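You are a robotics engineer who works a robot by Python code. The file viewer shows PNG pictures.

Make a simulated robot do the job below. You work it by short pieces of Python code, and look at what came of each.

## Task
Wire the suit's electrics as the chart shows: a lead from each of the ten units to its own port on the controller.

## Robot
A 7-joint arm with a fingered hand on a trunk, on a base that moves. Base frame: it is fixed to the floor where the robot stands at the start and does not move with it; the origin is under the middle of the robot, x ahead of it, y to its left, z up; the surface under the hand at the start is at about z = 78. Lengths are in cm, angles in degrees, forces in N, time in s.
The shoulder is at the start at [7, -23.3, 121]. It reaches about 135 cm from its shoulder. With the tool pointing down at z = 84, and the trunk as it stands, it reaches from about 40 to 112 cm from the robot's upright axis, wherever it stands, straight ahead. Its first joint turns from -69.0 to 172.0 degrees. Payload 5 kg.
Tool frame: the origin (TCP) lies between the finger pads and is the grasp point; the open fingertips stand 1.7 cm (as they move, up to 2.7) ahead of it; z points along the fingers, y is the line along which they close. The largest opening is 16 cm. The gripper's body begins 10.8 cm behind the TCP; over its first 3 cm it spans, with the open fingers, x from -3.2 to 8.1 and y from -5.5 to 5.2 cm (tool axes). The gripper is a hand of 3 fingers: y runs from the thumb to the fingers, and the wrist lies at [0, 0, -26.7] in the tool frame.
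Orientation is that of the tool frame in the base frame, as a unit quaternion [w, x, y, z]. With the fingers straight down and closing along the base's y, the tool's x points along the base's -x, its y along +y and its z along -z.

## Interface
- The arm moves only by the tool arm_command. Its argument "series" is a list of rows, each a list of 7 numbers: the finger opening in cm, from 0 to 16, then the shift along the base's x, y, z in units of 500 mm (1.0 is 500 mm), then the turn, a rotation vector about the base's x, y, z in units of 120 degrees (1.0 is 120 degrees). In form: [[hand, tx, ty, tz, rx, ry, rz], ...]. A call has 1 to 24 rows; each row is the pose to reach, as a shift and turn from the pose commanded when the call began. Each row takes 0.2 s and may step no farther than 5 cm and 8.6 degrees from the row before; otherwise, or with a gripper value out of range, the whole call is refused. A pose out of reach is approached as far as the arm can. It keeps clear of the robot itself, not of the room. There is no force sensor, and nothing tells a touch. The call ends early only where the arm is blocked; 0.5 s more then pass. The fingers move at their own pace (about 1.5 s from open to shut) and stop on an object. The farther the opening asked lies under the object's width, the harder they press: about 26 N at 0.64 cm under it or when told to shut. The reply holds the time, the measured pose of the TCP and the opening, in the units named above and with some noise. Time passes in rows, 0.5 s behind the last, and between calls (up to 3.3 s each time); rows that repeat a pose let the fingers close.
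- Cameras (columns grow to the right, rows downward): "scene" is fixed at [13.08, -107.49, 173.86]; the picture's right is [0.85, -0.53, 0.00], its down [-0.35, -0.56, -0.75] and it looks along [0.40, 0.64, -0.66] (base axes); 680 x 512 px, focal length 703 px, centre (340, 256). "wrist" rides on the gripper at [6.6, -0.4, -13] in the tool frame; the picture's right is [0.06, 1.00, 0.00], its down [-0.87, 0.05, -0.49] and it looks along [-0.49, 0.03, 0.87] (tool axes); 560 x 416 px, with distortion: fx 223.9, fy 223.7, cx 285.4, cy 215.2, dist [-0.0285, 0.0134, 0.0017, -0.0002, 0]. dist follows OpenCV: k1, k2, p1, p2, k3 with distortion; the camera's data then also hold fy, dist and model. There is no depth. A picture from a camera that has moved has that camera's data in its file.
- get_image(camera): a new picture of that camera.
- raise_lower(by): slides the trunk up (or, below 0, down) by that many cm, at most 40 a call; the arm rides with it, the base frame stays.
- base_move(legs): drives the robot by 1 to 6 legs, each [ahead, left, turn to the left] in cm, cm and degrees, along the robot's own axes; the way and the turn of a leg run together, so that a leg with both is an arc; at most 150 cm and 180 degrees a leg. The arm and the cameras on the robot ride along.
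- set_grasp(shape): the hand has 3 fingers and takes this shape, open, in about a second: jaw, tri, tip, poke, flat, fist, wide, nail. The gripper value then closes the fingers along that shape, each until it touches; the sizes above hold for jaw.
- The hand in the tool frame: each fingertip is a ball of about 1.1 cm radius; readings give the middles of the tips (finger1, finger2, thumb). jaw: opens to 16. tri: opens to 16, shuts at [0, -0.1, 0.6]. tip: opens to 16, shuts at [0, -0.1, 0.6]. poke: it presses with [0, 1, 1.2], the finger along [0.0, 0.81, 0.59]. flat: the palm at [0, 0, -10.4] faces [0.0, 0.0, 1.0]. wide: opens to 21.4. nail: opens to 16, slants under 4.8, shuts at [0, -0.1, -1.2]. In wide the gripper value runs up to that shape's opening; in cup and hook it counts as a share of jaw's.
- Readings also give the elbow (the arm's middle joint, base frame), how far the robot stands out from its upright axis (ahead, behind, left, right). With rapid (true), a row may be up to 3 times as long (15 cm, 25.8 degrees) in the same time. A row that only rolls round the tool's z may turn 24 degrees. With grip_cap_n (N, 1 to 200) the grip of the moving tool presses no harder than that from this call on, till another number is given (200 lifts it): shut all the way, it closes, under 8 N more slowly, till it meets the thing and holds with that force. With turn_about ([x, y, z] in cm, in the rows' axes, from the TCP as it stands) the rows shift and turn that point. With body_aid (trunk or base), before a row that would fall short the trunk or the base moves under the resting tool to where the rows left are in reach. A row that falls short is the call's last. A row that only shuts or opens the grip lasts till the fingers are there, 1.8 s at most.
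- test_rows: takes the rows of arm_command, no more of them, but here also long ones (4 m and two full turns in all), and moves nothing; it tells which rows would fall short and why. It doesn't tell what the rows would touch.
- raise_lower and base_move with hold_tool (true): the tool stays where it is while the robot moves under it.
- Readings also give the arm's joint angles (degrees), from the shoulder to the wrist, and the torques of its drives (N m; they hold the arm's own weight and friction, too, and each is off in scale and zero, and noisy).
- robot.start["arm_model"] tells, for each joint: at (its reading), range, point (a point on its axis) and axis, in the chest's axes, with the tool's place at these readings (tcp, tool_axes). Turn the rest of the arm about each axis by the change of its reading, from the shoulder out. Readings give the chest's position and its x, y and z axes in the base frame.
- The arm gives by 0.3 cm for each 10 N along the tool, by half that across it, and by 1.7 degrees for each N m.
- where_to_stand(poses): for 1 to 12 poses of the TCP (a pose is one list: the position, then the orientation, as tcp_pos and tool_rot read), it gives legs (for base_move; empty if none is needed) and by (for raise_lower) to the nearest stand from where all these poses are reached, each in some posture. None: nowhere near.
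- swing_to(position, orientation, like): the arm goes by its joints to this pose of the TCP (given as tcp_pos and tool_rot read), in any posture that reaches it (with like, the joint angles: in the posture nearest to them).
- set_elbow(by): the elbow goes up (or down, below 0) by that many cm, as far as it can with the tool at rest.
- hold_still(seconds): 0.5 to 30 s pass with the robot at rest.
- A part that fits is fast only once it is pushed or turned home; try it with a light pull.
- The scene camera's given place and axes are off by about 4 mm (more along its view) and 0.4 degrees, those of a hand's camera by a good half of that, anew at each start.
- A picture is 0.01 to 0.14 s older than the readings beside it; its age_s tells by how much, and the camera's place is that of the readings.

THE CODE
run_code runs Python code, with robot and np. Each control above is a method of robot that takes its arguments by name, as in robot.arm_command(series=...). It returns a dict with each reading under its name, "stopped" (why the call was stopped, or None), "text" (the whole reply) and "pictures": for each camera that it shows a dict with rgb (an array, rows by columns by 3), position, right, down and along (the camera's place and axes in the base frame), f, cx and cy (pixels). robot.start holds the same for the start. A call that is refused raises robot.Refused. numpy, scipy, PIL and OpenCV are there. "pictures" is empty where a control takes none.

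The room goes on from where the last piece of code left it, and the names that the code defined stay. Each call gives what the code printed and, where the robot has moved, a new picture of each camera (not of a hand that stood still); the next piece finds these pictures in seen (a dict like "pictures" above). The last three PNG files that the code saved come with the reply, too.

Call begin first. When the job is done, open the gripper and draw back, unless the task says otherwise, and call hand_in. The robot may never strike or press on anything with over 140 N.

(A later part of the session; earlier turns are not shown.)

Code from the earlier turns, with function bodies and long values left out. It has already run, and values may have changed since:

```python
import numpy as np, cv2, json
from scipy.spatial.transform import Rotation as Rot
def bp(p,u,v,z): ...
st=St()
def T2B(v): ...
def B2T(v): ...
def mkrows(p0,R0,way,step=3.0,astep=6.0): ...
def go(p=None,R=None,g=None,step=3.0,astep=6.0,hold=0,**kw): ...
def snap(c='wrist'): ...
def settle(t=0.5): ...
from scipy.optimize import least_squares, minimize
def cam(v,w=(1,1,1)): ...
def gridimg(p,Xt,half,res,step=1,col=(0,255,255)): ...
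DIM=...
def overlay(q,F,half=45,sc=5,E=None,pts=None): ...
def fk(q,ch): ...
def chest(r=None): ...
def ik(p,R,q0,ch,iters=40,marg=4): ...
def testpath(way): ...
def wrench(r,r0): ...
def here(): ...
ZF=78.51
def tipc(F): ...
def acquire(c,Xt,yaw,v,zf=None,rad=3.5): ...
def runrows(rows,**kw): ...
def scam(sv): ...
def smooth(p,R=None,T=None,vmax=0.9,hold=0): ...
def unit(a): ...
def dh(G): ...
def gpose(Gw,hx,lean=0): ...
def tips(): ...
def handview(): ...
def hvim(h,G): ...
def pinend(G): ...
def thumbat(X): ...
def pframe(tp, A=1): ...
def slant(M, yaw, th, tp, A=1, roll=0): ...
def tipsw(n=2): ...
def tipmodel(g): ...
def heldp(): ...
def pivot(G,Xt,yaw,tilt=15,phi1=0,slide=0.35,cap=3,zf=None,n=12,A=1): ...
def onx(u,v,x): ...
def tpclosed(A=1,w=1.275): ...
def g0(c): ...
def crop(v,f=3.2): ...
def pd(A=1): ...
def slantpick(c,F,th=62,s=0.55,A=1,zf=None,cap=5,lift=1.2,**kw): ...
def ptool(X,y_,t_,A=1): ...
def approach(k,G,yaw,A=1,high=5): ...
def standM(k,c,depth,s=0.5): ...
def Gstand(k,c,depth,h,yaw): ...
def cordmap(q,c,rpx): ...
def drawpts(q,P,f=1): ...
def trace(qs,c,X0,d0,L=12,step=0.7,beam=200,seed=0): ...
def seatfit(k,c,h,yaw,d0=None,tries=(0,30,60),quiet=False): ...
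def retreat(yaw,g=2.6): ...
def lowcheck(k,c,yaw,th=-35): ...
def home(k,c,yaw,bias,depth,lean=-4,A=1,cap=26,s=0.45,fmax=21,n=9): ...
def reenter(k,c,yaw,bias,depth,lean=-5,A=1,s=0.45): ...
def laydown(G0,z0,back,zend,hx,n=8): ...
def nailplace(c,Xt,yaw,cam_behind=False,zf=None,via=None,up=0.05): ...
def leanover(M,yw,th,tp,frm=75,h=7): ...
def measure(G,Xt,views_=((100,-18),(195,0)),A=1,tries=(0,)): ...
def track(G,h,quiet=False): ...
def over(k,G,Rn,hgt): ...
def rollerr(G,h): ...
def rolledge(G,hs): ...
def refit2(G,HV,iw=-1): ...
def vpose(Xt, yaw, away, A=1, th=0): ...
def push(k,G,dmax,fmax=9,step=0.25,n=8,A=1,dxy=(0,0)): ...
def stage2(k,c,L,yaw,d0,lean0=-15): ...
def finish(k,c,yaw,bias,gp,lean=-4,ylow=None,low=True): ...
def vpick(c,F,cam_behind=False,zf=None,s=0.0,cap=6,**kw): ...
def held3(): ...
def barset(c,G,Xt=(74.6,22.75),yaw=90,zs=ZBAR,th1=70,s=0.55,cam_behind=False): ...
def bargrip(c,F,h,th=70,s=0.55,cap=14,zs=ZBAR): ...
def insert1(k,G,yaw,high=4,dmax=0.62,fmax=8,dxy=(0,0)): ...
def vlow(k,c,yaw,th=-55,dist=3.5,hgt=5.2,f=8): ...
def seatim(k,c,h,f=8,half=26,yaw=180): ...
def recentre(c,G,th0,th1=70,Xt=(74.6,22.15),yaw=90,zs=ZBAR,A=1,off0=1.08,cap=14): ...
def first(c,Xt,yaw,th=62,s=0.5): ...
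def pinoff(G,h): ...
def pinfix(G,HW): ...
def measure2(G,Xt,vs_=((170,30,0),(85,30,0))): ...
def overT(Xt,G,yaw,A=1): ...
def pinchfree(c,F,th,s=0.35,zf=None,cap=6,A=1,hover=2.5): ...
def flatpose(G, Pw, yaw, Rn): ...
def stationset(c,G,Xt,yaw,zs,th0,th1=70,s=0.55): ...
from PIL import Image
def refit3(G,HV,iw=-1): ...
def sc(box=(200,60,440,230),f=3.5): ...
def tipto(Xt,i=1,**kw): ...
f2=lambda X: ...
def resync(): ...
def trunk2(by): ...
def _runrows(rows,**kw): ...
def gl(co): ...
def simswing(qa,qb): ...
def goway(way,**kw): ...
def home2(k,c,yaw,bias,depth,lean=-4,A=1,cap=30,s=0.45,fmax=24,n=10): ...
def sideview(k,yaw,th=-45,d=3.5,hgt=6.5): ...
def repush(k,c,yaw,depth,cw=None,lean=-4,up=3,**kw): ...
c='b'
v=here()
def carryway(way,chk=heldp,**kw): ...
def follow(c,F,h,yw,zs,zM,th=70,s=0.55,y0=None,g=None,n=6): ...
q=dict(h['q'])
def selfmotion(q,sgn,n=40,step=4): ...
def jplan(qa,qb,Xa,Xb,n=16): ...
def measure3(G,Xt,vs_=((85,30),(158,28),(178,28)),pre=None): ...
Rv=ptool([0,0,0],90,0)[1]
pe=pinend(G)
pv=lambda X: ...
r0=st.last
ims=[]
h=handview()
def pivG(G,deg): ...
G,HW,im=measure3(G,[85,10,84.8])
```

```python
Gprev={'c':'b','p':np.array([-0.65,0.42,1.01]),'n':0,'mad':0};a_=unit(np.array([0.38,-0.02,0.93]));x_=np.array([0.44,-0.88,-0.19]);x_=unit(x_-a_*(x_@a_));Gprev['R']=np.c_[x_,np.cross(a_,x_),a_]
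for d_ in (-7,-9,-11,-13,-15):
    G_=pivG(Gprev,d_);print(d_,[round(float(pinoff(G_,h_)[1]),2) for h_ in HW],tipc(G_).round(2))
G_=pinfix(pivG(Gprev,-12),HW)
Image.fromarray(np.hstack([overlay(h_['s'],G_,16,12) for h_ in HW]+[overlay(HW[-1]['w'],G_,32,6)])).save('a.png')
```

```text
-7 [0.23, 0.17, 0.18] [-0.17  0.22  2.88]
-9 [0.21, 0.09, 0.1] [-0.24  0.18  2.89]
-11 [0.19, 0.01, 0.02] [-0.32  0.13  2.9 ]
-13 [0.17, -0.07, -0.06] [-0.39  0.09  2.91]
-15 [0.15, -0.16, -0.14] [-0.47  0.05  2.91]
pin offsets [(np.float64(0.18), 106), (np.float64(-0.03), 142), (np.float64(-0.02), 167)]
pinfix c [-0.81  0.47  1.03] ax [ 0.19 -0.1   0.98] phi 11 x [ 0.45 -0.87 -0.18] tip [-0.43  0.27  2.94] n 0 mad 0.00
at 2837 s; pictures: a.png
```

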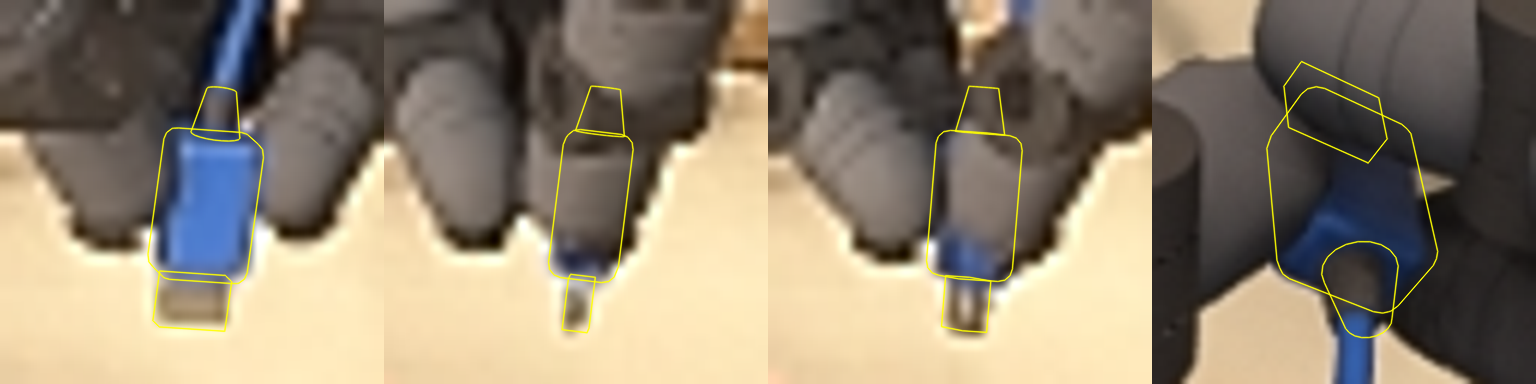

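```python
Rm=Rot.from_matrix([G_['R'],G['R']]).mean([0.7,0.3]).as_matrix();tip_=np.array([-0.43,0.275,2.93]);off_=np.linalg.norm(tipc(G_)-G_['p'])
G=dict(G_);G['R']=Rm;G['p']=tip_-Rm[:,2]*off_;print(dh(G));k='7'
carryway([overT([83,20,89],G,180),overT([80.5,31,90],G,180),overT([80.3,36.3,88],G,180),overT([80.5,36.3,85],G,180)]);h=handview()
Image.fromarray(np.hstack([sc((280,90,440,200),5),cv2.resize(hvim(h,G),(1100,550))])).save('a.png')
```

```text
c [-0.78  0.45  1.01] ax [ 0.18 -0.09  0.98] phi 10 x [ 0.47 -0.87 -0.16] tip [-0.43  0.28  2.93] n 0 mad 0.00
at 2844 s; pictures: scene, wrist, a.png
```

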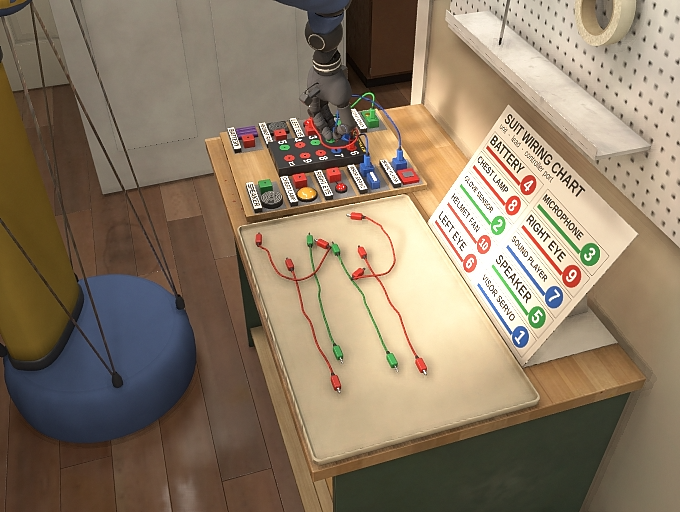

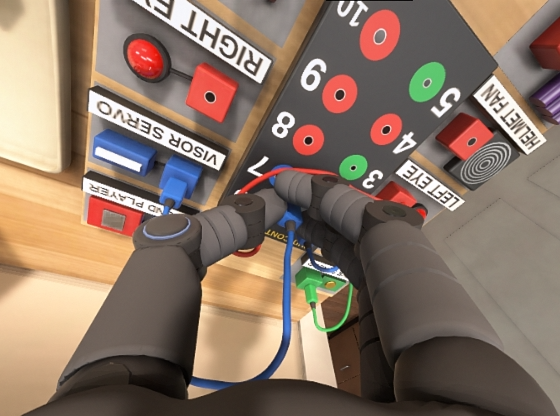

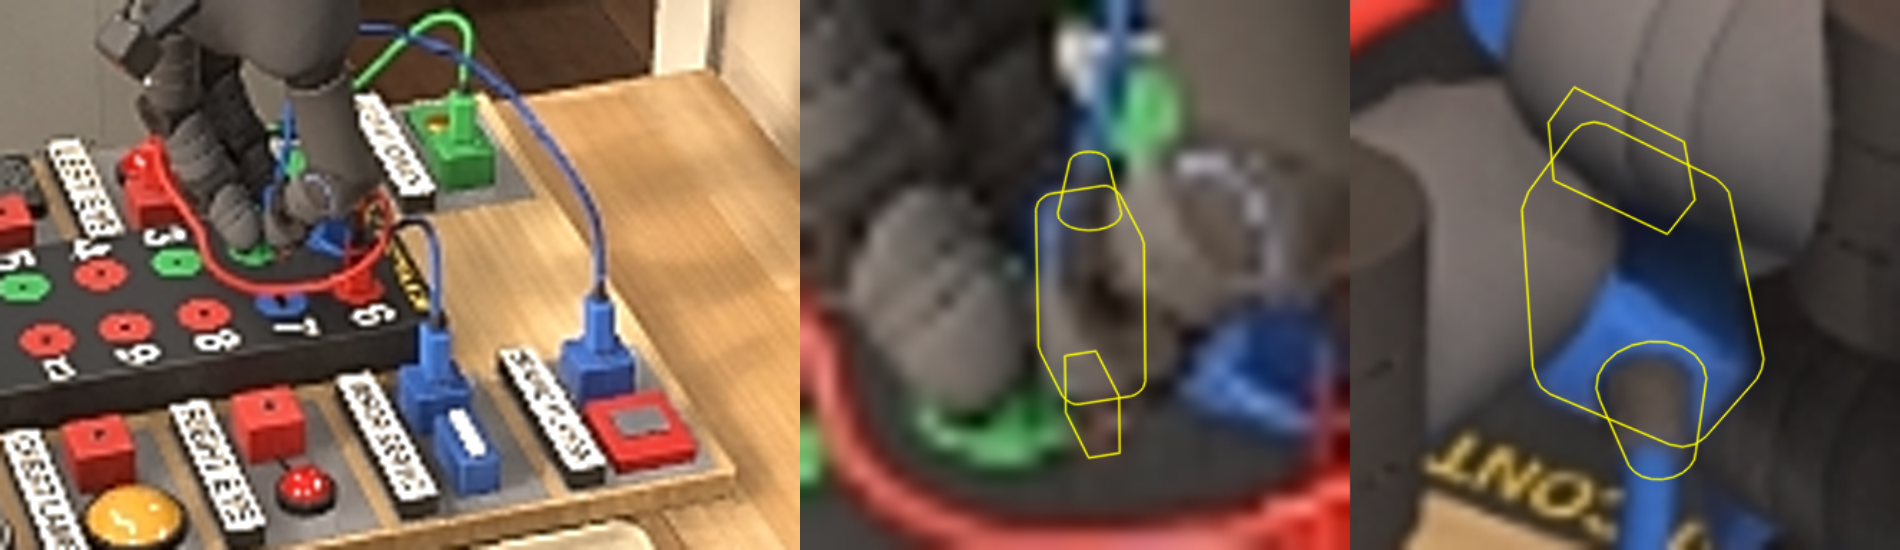

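```python
L,im=insert1(k,G,180,high=2.0,dmax=0.62,fmax=9);Image.fromarray(im).save('a.png')
```

```text
off [0.08 0.09 0.69] ax [ 0.  0. -1.] [[1.53, 0.33, 0.37], [-1.5, 1.81, 0.67], [0.04, -0.87, 0.22]]
off [-0.06 -0.    0.41] ax [ 0.  0. -1.] [[1.53, 0.33, 0.37], [-1.5, 1.81, 0.67], [0.04, -0.87, 0.22]]
cmd 0.15 depth 0.22 xy [ 0.04 -0.  ] F [-0.2  0.4  3.1] pd 3.12
cmd 0.35 depth 0.33 xy [0.07 0.  ] F [-0.6 -0.8  4.4] pd 3.12
cmd 0.55 depth 0.49 xy [ 0.07 -0.03] F [-0.5  0.3  8.3] pd 3.12
cmd 0.75 depth 0.58 xy [ 0.11 -0.  ] F [-0.1  0.1  6.9] pd 3.12
at 2853 s; pictures: scene, wrist, a.png
```

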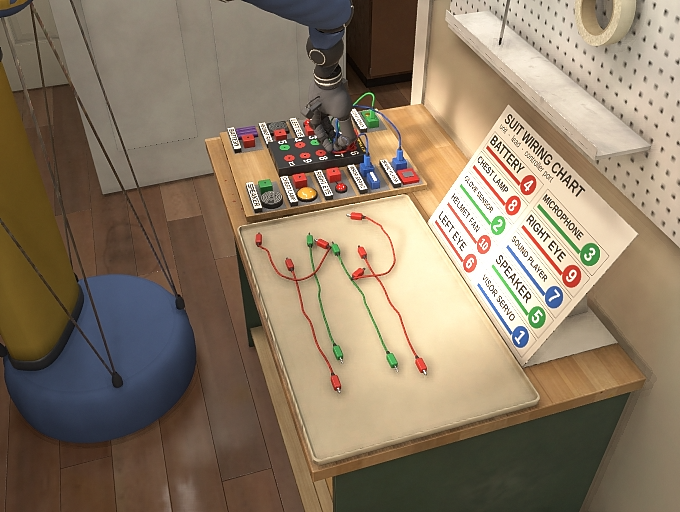

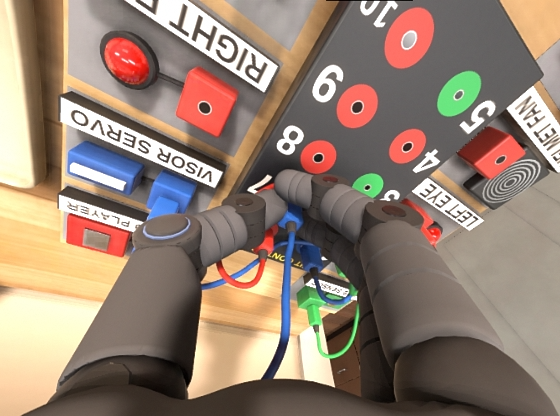

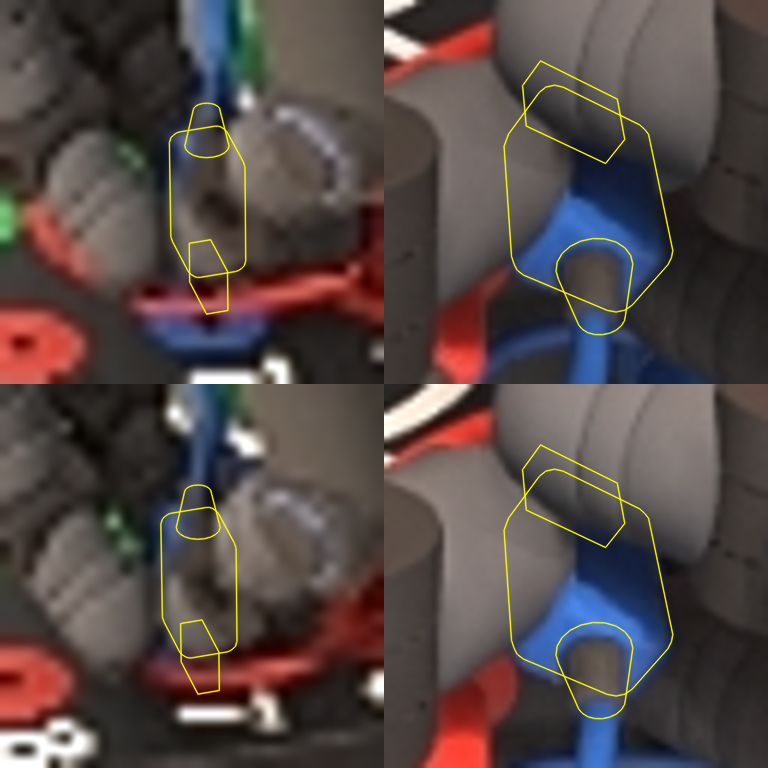

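```python
bias,gp,dy,im=stage2(k,c,L,180,0.45,lean0=-10);print(bias,gp,dy);Image.fromarray(np.hstack([cv2.resize(im,(600,600)),sc((300,110,400,185),8)])).save('a.png')
```

```text
gap 0.38 roll -3 n [87] mad 0.15 sc 58
[0.156 0.011 0.   ] 0.3842913403872501 -2.7847510724137834
at 2856 s; pictures: scene, wrist, a.png
```

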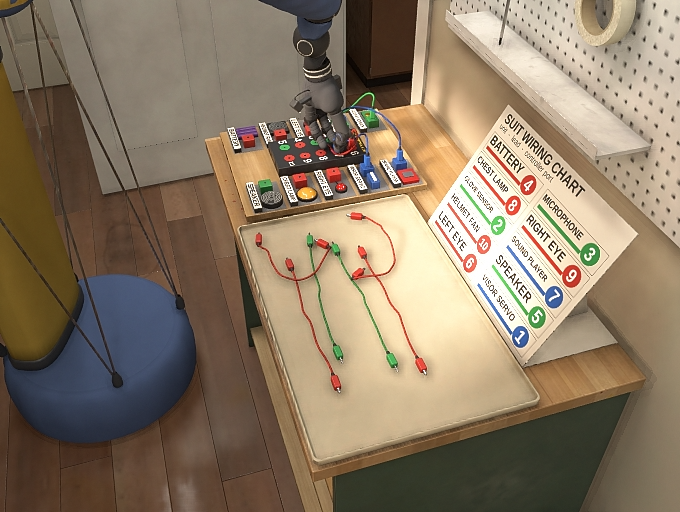

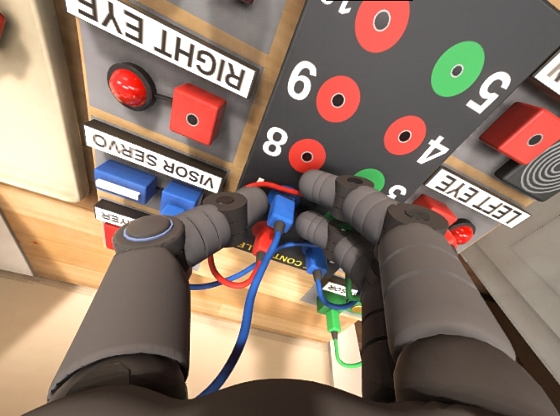

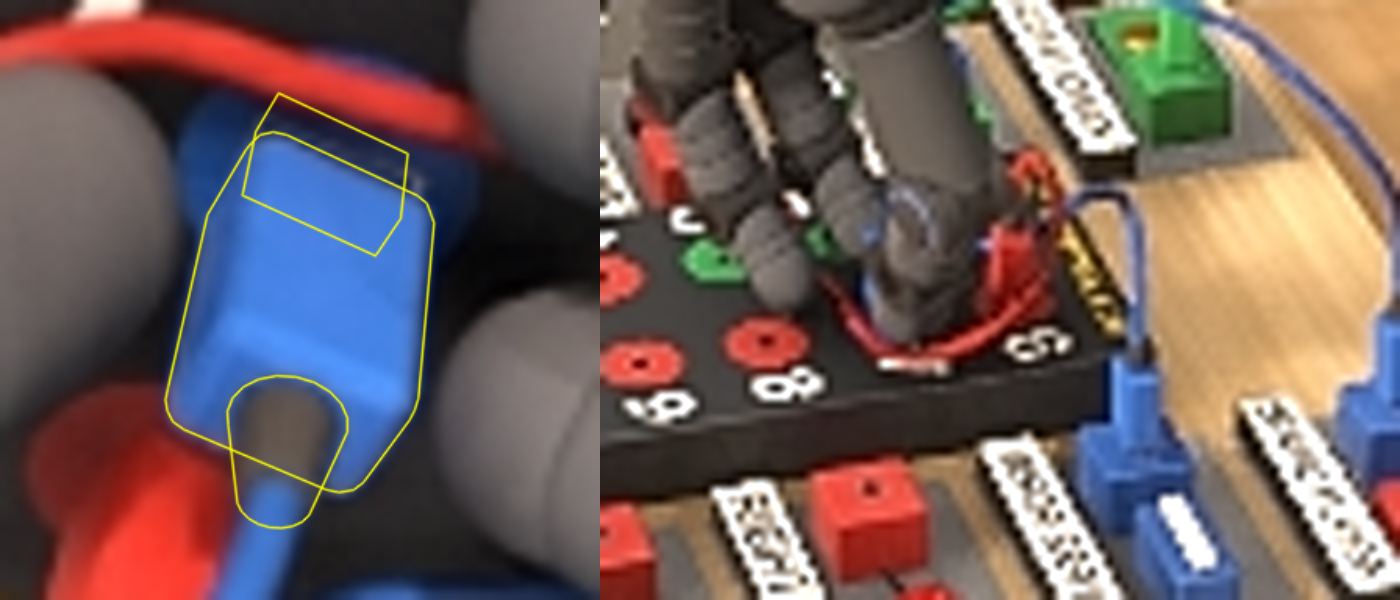

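```python
def finish2(k,c,yaw,bias,gp,lean=-2,s=0.55,fmax=24):
    d=DIM[c]['lp']-gp;gg=g0(c)+0.45
    p,R=slant(standM(k,c,d,s)-bias,yaw,lean,tipmodel(gg));go(p,R,step=0.5,astep=5,hold=1)
    h,im=home2(k,c,yaw,bias,d,lean=lean,s=s,fmax=fmax);retreat(yaw,g=g0(c)+1.3);return im
im=finish2(k,c,180,bias,gp,s=0.6);Image.fromarray(im).save('b.png')
go(st.p+[0,0,2]);h=sideview(k,205,th=-48,d=3.5,hgt=7);Image.fromarray(seatim(k,c,h,yaw=180)).save('a.png')
```

```text
[[1.51, -0.29, 0.16], [-1.47, 1.58, 0.74], [0.01, -1.3, 0.37]] 3.26
0.3/0.11/1N 0.6/0.12/8N 0.9/0.16/10N 1.2/0.46/10N 1.5/0.66/16N 1.8/0.80/20N 2.1/0.84/27N pd 3.10
gap 0.15 roll -5 n [73] mad 0.14 sc 49
at 2875 s; pictures: scene, wrist, b.png, a.png
```

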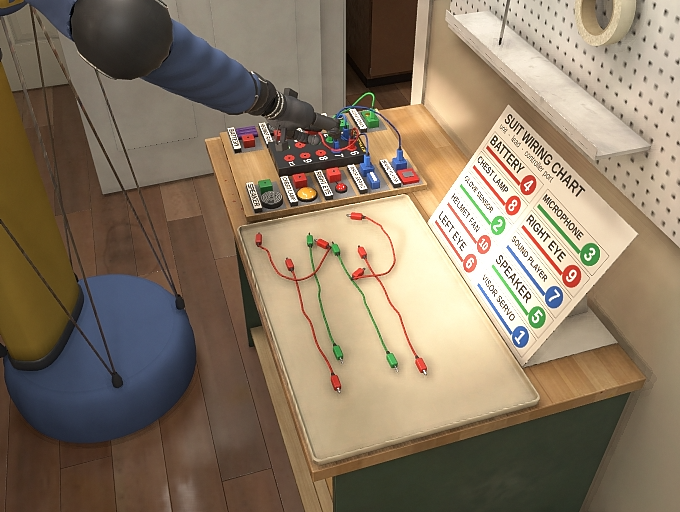

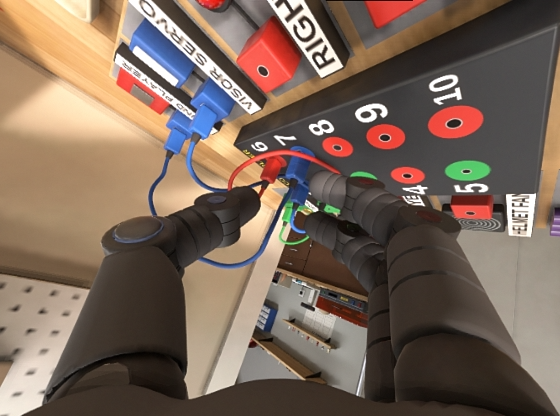

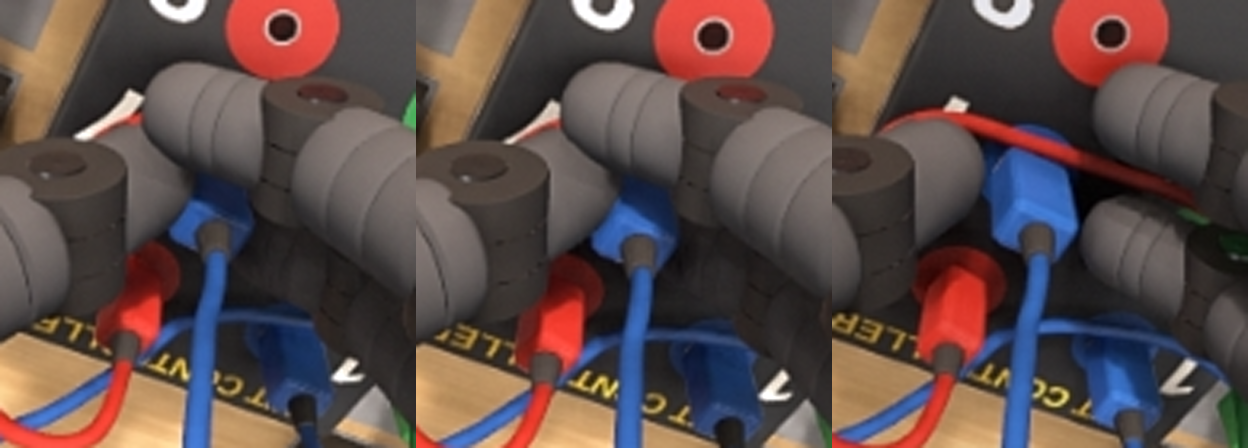

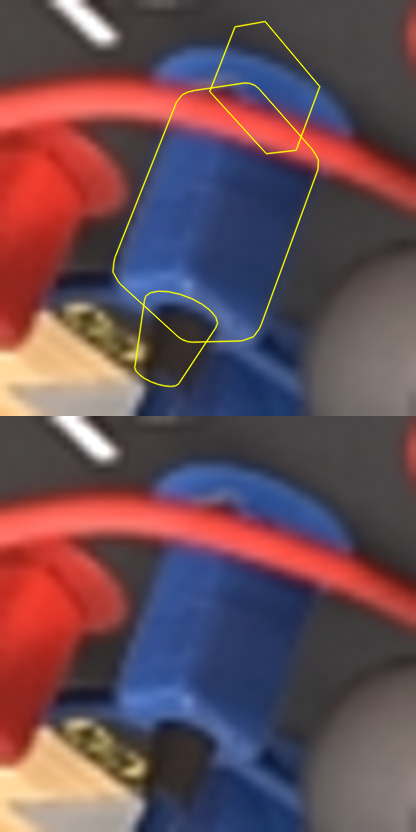

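```python
ims=[]
for y_,th_,d_,hg in ((235,-58,3.0,6.5),(170,-60,5,6.0)):
    go(st.p+[0,0,1.5]);h=sideview(k,y_,th=th_,d=d_,hgt=hg);ims.append(seatim(k,c,h,yaw=180,f=10,half=22))
Image.fromarray(np.hstack(ims)).save('a.png')
```

```text
gap 0.00 roll -5 n [60] mad 0.12 sc 39
gap -0.30 roll 2 n [81] mad 0.14 sc 48
at 2883 s; pictures: scene, wrist, a.png
```

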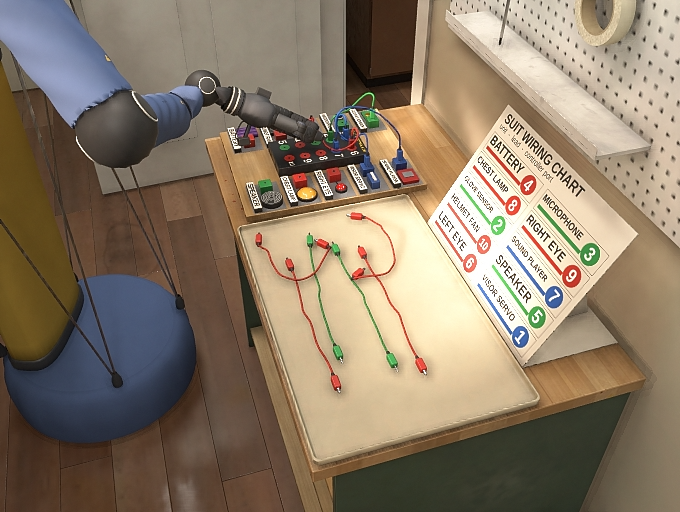

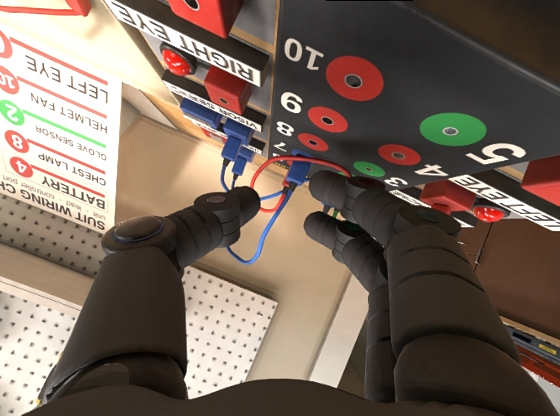

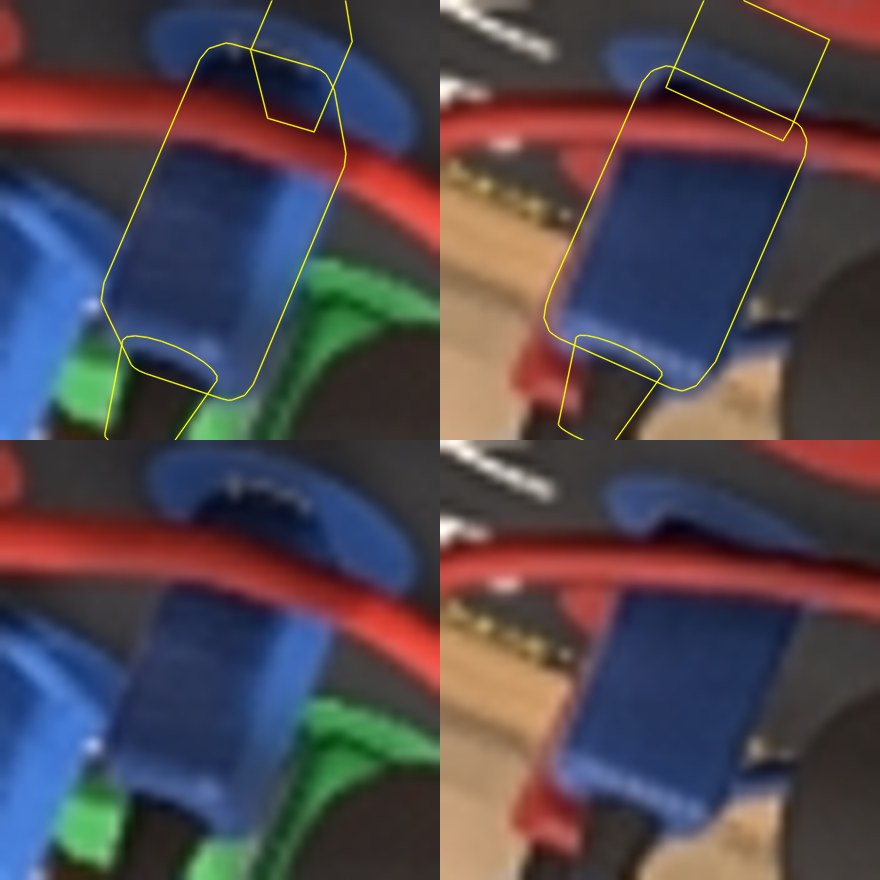

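```python
go(st.p+[0,0,3]);goway([ptool([72,28,95],150,-15),gpose(T2B([68,8,94]),100),gpose(T2B([68,-2,92]),90)],g=8,hold=1);v=here();q=cam(v);print(st.last['joint angles'])
Image.fromarray(gridimg(q,[70,4,79.0],(19,16),0.035,2)).save('a.png')
```

```text
would fall short: row 2 (row 2: joint 6 at its end (1 is at the shoulder); short by 0.4 cm and 2.0 degrees; another posture of the arm reaches the last pose; with body_aid the robot looks for a place from which the rows are in reach)
fingertips at the last pose, as now bent (base frame): [[68.0, -19.4, 92.0], [67.1, -22.3, 92.0], [62.5, -19.5, 91.9]]
Traceback (most recent call last):
  File "code350", line 1, in <module>
    go(st.p+[0,0,3]);goway([ptool([72,28,95],150,-15),gpose(T2B([68,8,94]),100),gpose(T2B([68,-2,92]),90)],g=8,hold=1);v=here();q=cam(v);print(st.last['joint angles'])
                     ~~~~~^^^^^^^^^^^^^^^^^^^^^^^^^^^^^^^^^^^^^^^^^^^^^^^^^^^^^^^^^^^^^^^^^^^^^^^^^^^^^^^^^^^^^^^^^^^^
  File "code306", line 3, in goway
    assert testpath(way)
           ~~~~~~~~^^^^^
AssertionError
at 2883 s; pictures: scene, wrist
```

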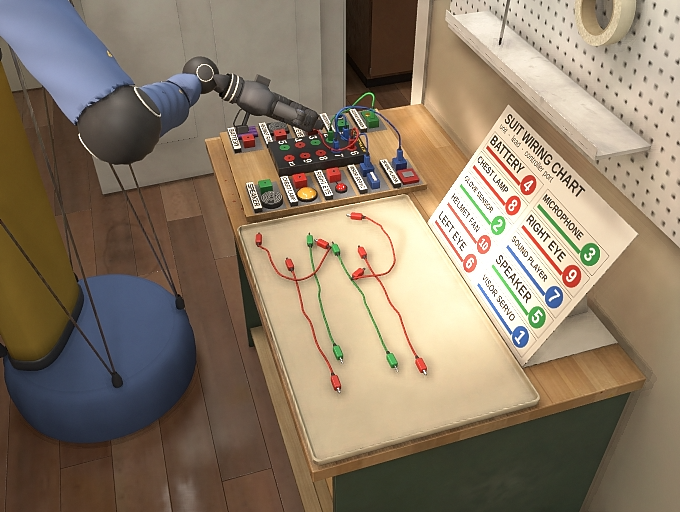

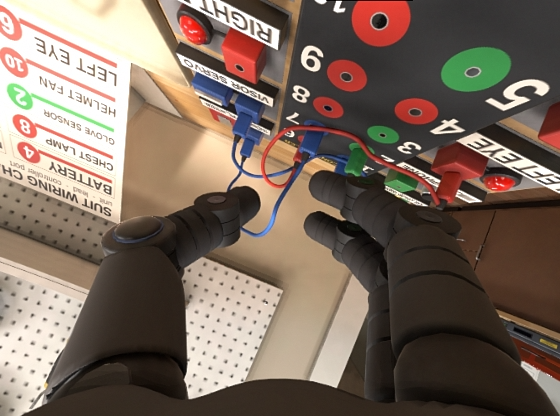

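```python
def elbowup(target=-105):
    g_=st.g
    for i in range(4):
        j3=st.last['joint angles'][2]
        if abs(j3-target)<14: break
        r=robot.set_elbow(by=float(np.clip((j3-target)*0.33,-15,15)));st.last=r;print('elbow',r['joint angles'])
    if i: resync()
    st.g=g_
print(st.last['joint angles']);go(st.p+[0,0,3]);elbowup()
goway([ptool([72,28,95],150,-15),gpose(T2B([68,8,94]),100),gpose(T2B([68,-2,92]),90)],g=8,hold=1);v=here();q=cam(v);print(st.last['joint angles'])
Image.fromarray(gridimg(q,[70,4,79.0],(19,16),0.035,2)).save('a.png')
```

```text
[46.7, 29.8, -113.7, 110.6, 67.0, -60.4, -75.8]
would fall short: row 2 (row 2: joint 6 at its end (1 is at the shoulder); short by 0.4 cm and 2.0 degrees; another posture of the arm reaches the last pose; with body_aid the robot looks for a place from which the rows are in reach)
fingertips at the last pose, as now bent (base frame): [[68.0, -19.4, 92.0], [67.1, -22.3, 92.0], [62.5, -19.5, 91.9]]
Traceback (most recent call last):
  File "code351", line 10, in <module>
    goway([ptool([72,28,95],150,-15),gpose(T2B([68,8,94]),100),gpose(T2B([68,-2,92]),90)],g=8,hold=1);v=here();q=cam(v);print(st.last['joint angles'])
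    ~~~~~^^^^^^^^^^^^^^^^^^^^^^^^^^^^^^^^^^^^^^^^^^^^^^^^^^^^^^^^^^^^^^^^^^^^^^^^^^^^^^^^^^^^^^^^^^^^
  File "code306", line 3, in goway
    assert testpath(way)
           ~~~~~~~~^^^^^
AssertionError
at 2884 s; pictures: scene, wrist
```

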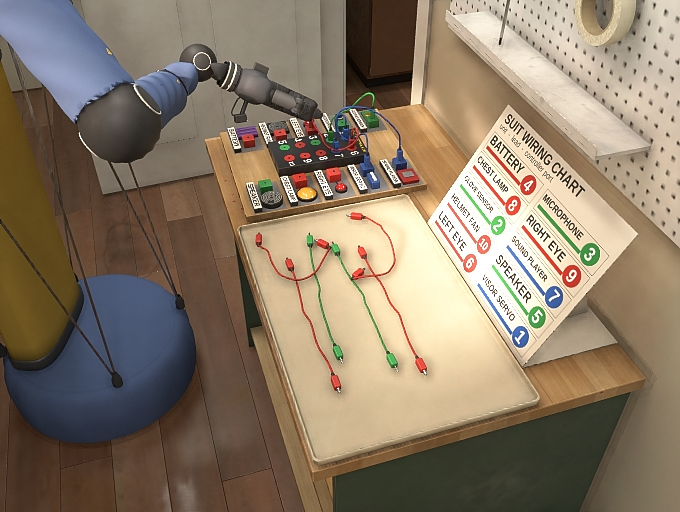

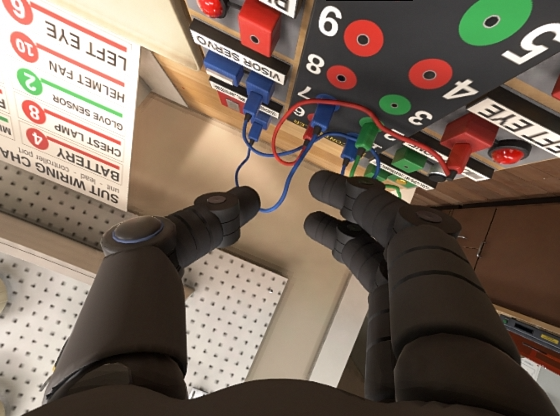

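```python
QN=np.array([78,25,-112,85,-55,-10,30.])
def gojoint(p,R,n=12,g=None):
    qa=np.array(st.last['joint angles']);ch=chest();p0=fk(qa,ch)[0];best=None
    for j7 in (-120,-30,60,140):
        qb,e,m,P=ik(p,R,np.r_[QN[:6],j7],ch)
        if e<0.1 and abs(qb[4]+50)<45 and (best is None or abs(qb[6]-qa[6])<abs(best[6]-qa[6])): best=qb
    qb=best;way=[]
    for s_ in np.linspace(0,1,n+1)[1:]:
        qq=qa+(qb-qa)*s_;X=p0+(p-p0)*s_
        def f_(x):
            qq[[0,1,3]]=x;return fk(qq,ch)[0]-X
        f_(least_squares(f_,qq[[0,1,3]].copy()).x);way.append((st.p+(p-st.p)*s_,fk(qq,ch)[1]))
    way[-1]=(p,R);print(qb.round(0),'min down %.2f'%min(-R_[2,2] for p_,R_ in way));assert testpath(way)
    runrows(mkrows(st.p,st.R,[(p_,R_,st.g if g is None else g) for p_,R_ in way],3,7));print(st.last['joint angles'])
gojoint(*gpose(T2B([74,22,97]),170));elbowup()
goway([gpose(T2B([68,8,94]),100),gpose(T2B([68,-2,92]),90)],g=8,hold=1);v=here();q=cam(v);print(st.last['joint angles'])
Image.fromarray(gridimg(q,[70,4,79.0],(19,16),0.035,2)).save('a.png')
```

```text
[  86.   32. -111.  101.  -65.   -7.   58.] min down 0.49
[83.7, 33.1, -107.8, 102.0, -68.0, -8.4, 58.1]
[77.4, 51.7, -103.4, 96.1, -65.4, -11.1, 113.3]
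at 2893 s; pictures: scene, wrist, a.png
```

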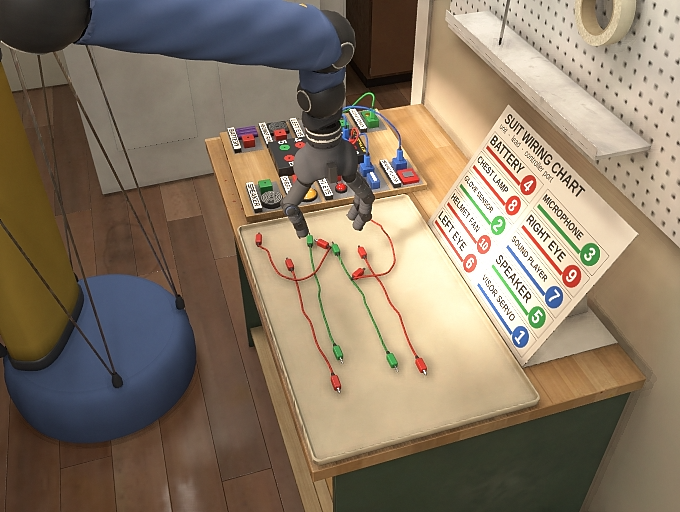

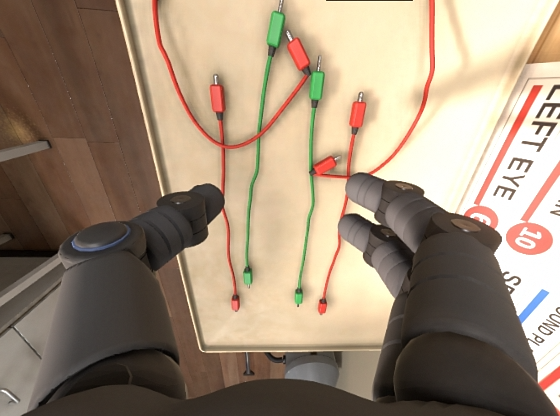

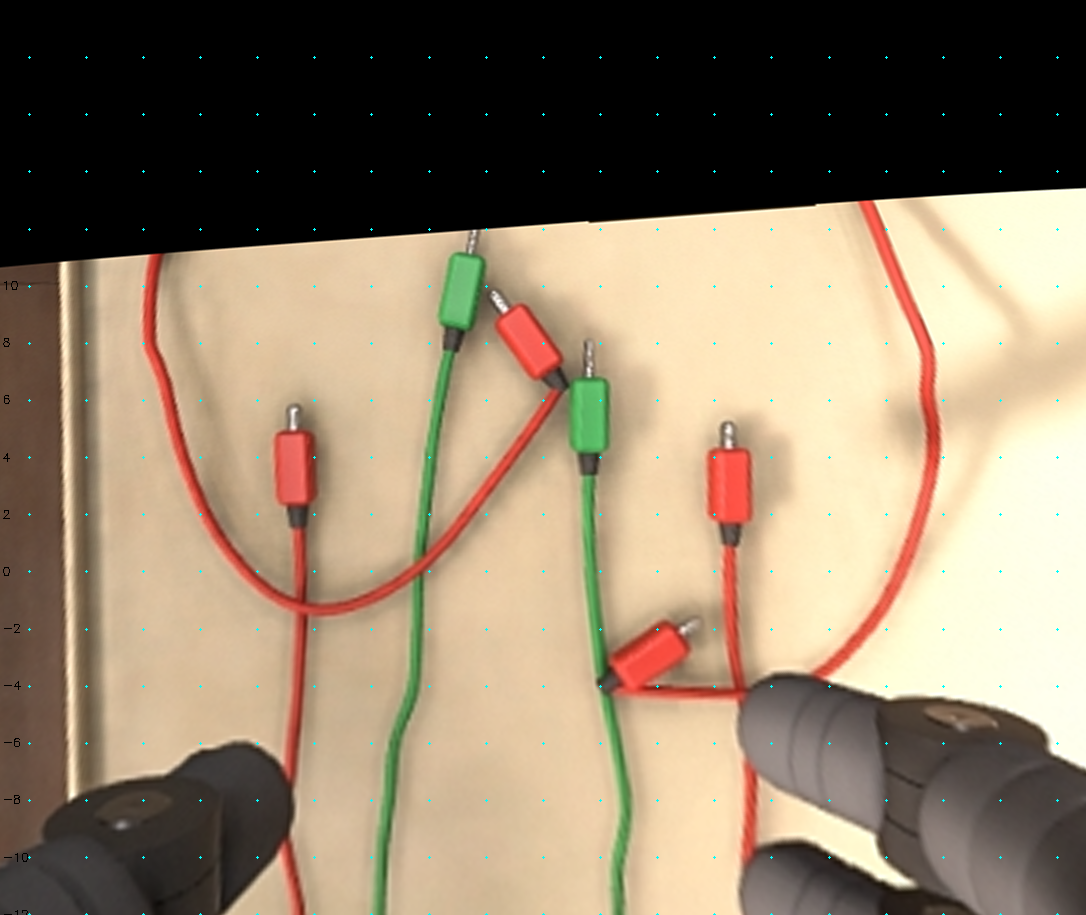

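```python
c='r';goway([gpose(T2B([58.5,9,86]),90)],g=2.2,hold=1);v=here();F=acquire(c,np.array([57.5,13]),90,v);assert F['mad']<0.15
G,L=vpick(c,F,cap=8);Image.fromarray(np.hstack([crop(v) for v in L])).save('b.png');assert held3()
carryway([gpose(T2B([62,9,92]),100),gpose(T2B([67,7,103]),110)],chk=held3,step=1.3);i1=sc((200,100,470,330),2.5)
carryway([gpose(T2B([69,7,111]),110)],chk=held3,step=1.0);settle(1);print(tips());Image.fromarray(np.hstack([i1,sc((200,60,470,290),2.5)])).save('a.png')
```

```text
c [56.892 13.233 79.154] yaw 76.4 pitch -0.5 roll -0.1 n [122] mad 0.04
c [56.977 13.155 79.123] yaw 77.0 pitch 0.3 roll -1.0 n [123] mad 0.07
Fz 6.7 [[1.51, 1.5, 0.63], [-1.53, 1.5, 0.63], [0.01, -1.61, 0.42]]
[[1.51, 1.5, 0.63], [-1.53, 1.5, 0.63], [0.01, -1.61, 0.42]]
[[1.51, 1.5, 0.63], [-1.53, 1.5, 0.63], [-0.04, -1.62, 0.47]]
at 2913 s; pictures: scene, wrist, b.png, a.png
```

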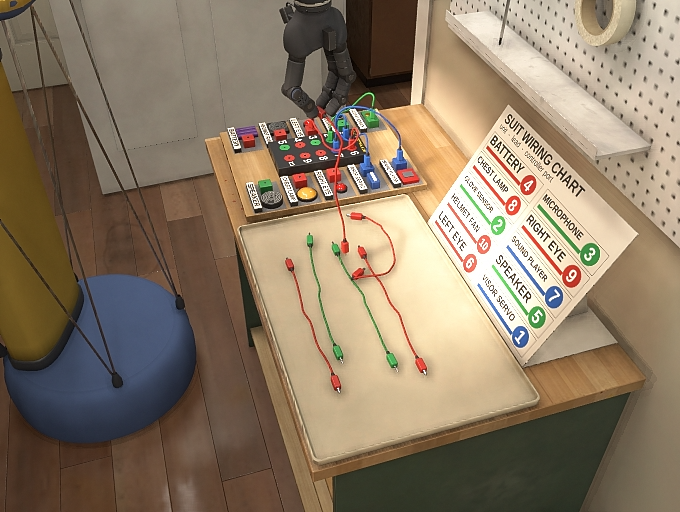

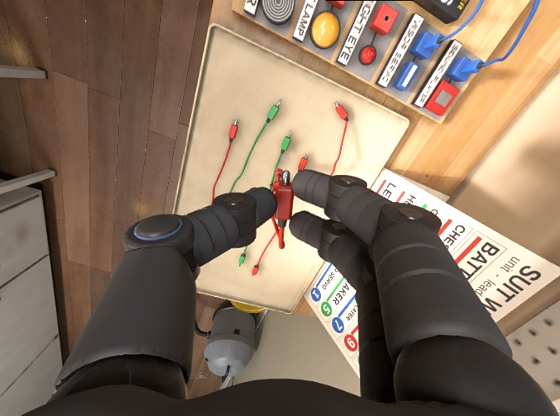

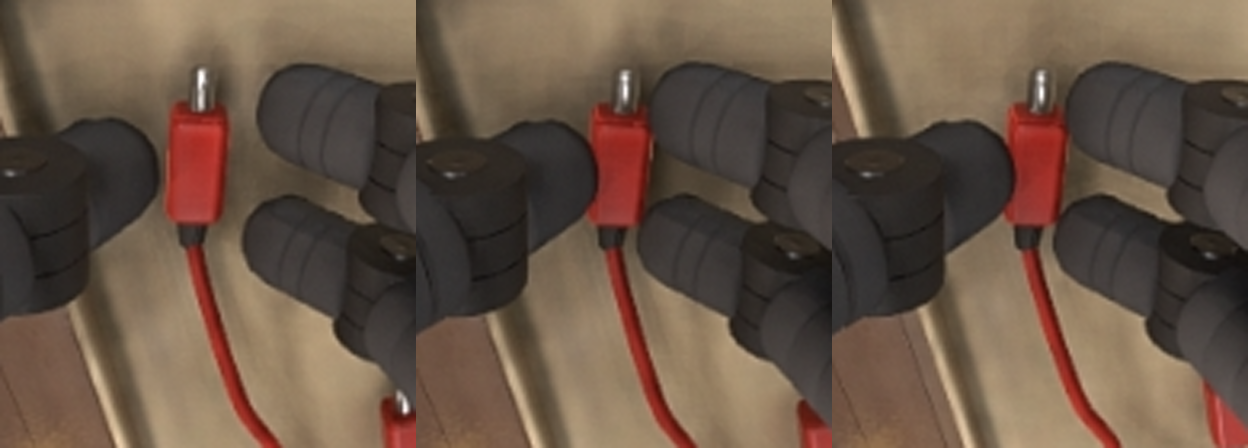

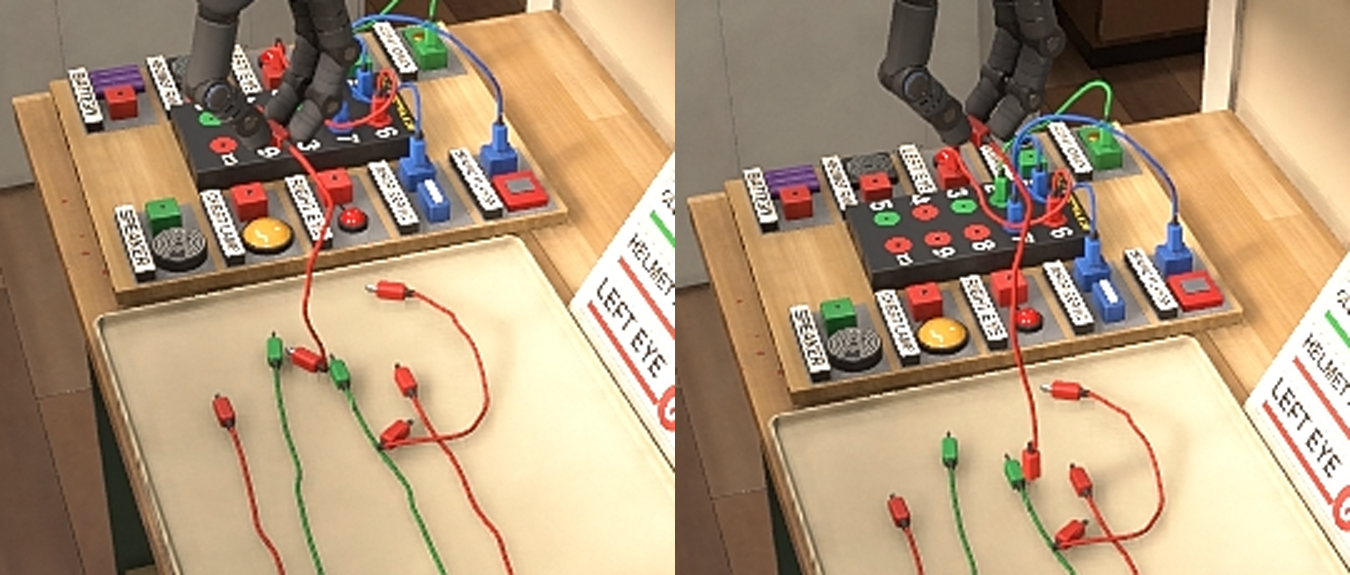

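```python
s1=scam(snap('scene'));print([B2T(bp(s1,344,247,z_)).round(1) for z_ in (82,84,86)])
p,R=gpose(T2B([86,-13,111]),92);assert testpath([(p,R),gpose(T2B([87,-5,103]),90),gpose(T2B([87.3,10,80]),90)])
smooth(p,R,vmax=0.9,hold=3);assert held3();i1=sc((330,130,560,400),2.5)
def layline(X0,X1,hx,n=14,chk=held3,pose=None):
    X0=np.array(X0,float);X1=np.array(X1,float);rows=[]
    for t in np.linspace(0,np.pi/2,n)[1:]:
        X=np.r_[X0[:2]+(X1[:2]-X0[:2])*(0.5*np.sin(t)+0.5*t/(np.pi/2)),X1[2]+(X0[2]-X1[2])*(0.5*np.cos(t)+0.5*(1-t/(np.pi/2)))];rows.append((*(pose(X) if pose else gpose(T2B(X),hx)),st.g))
    runrows(mkrows(st.p,st.R,rows,1.2,5))
go(st.p-[0,0,2.5],step=0.8);layline([86,-13,108.5],[87.3,10.5,82],90);print(tips())
Image.fromarray(np.hstack([i1,sc((330,130,560,400),2.5)])).save('a.png')
```

```text
[array([72.4,  2.4, 82. ]), array([71.7,  0.2, 84. ]), array([71.1, -2. , 86. ])]
[[1.51, 1.5, 0.63], [-1.53, 1.5, 0.63], [0.01, -1.6, 0.51]]
at 2937 s; pictures: scene, wrist, a.png
```

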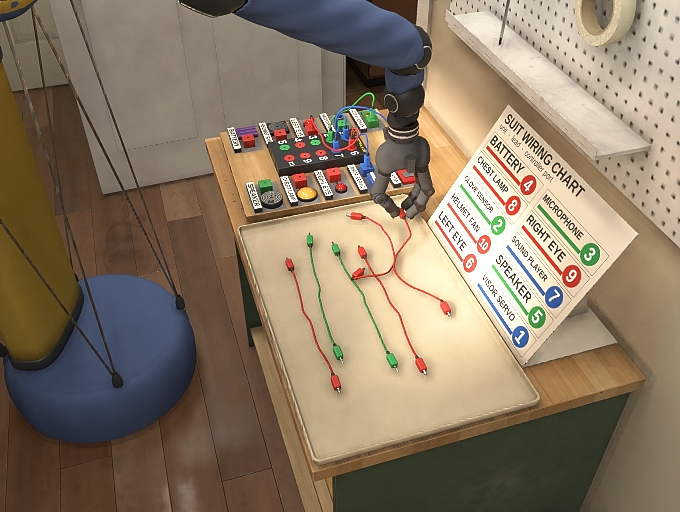

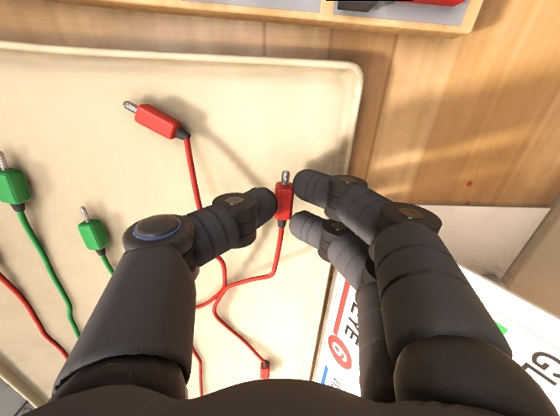

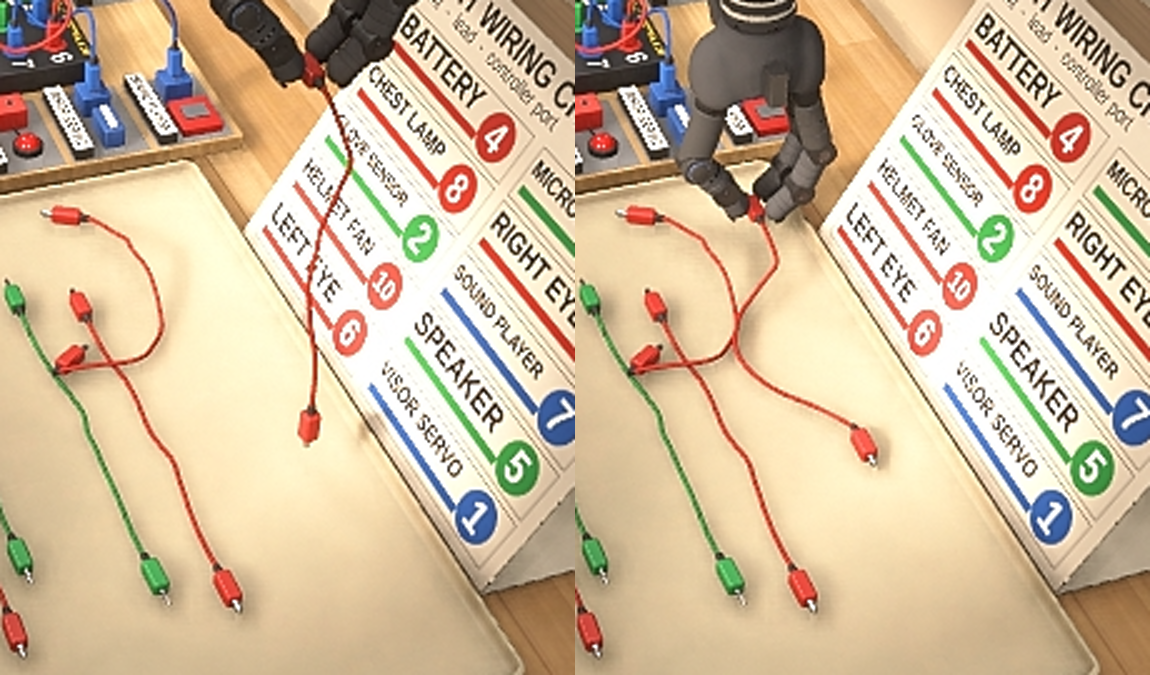

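```python
go(*gpose(T2B([87.2,13,81]),88),step=0.8);go(*gpose(T2B([87.2,13,ZF+1.15]),88),step=0.5,hold=1);go(g=2.2,hold=3);go(st.p+[0,0,6],step=1.5)
c='g';G=first(c,[71.6,5.5],90);print(dh(G) if 'n' in G else G['p'],pd())
```

```text
c [71.484  5.52  79.178] yaw 90.2 pitch 0.2 roll -0.3 n [135] mad 0.12
c [71.569  5.373 79.147] yaw 89.4 pitch -2.3 roll -0.3 n [113] mad 0.11
F [1.2 0.7 7.4] h [2.99 1.03 1.08] [[1.54, 0.74, 0.51], [-1.48, 1.78, 0.89], [-0.07, -0.86, 0.4]] 3.03
[[1.43, 0.9, 0.63], [-1.46, 1.48, 0.79], [0.0, -1.18, 0.5]] 3.05
[-0.773  0.087  1.177] 3.048163381447917
at 2959 s; pictures: scene, wrist, b.png
```

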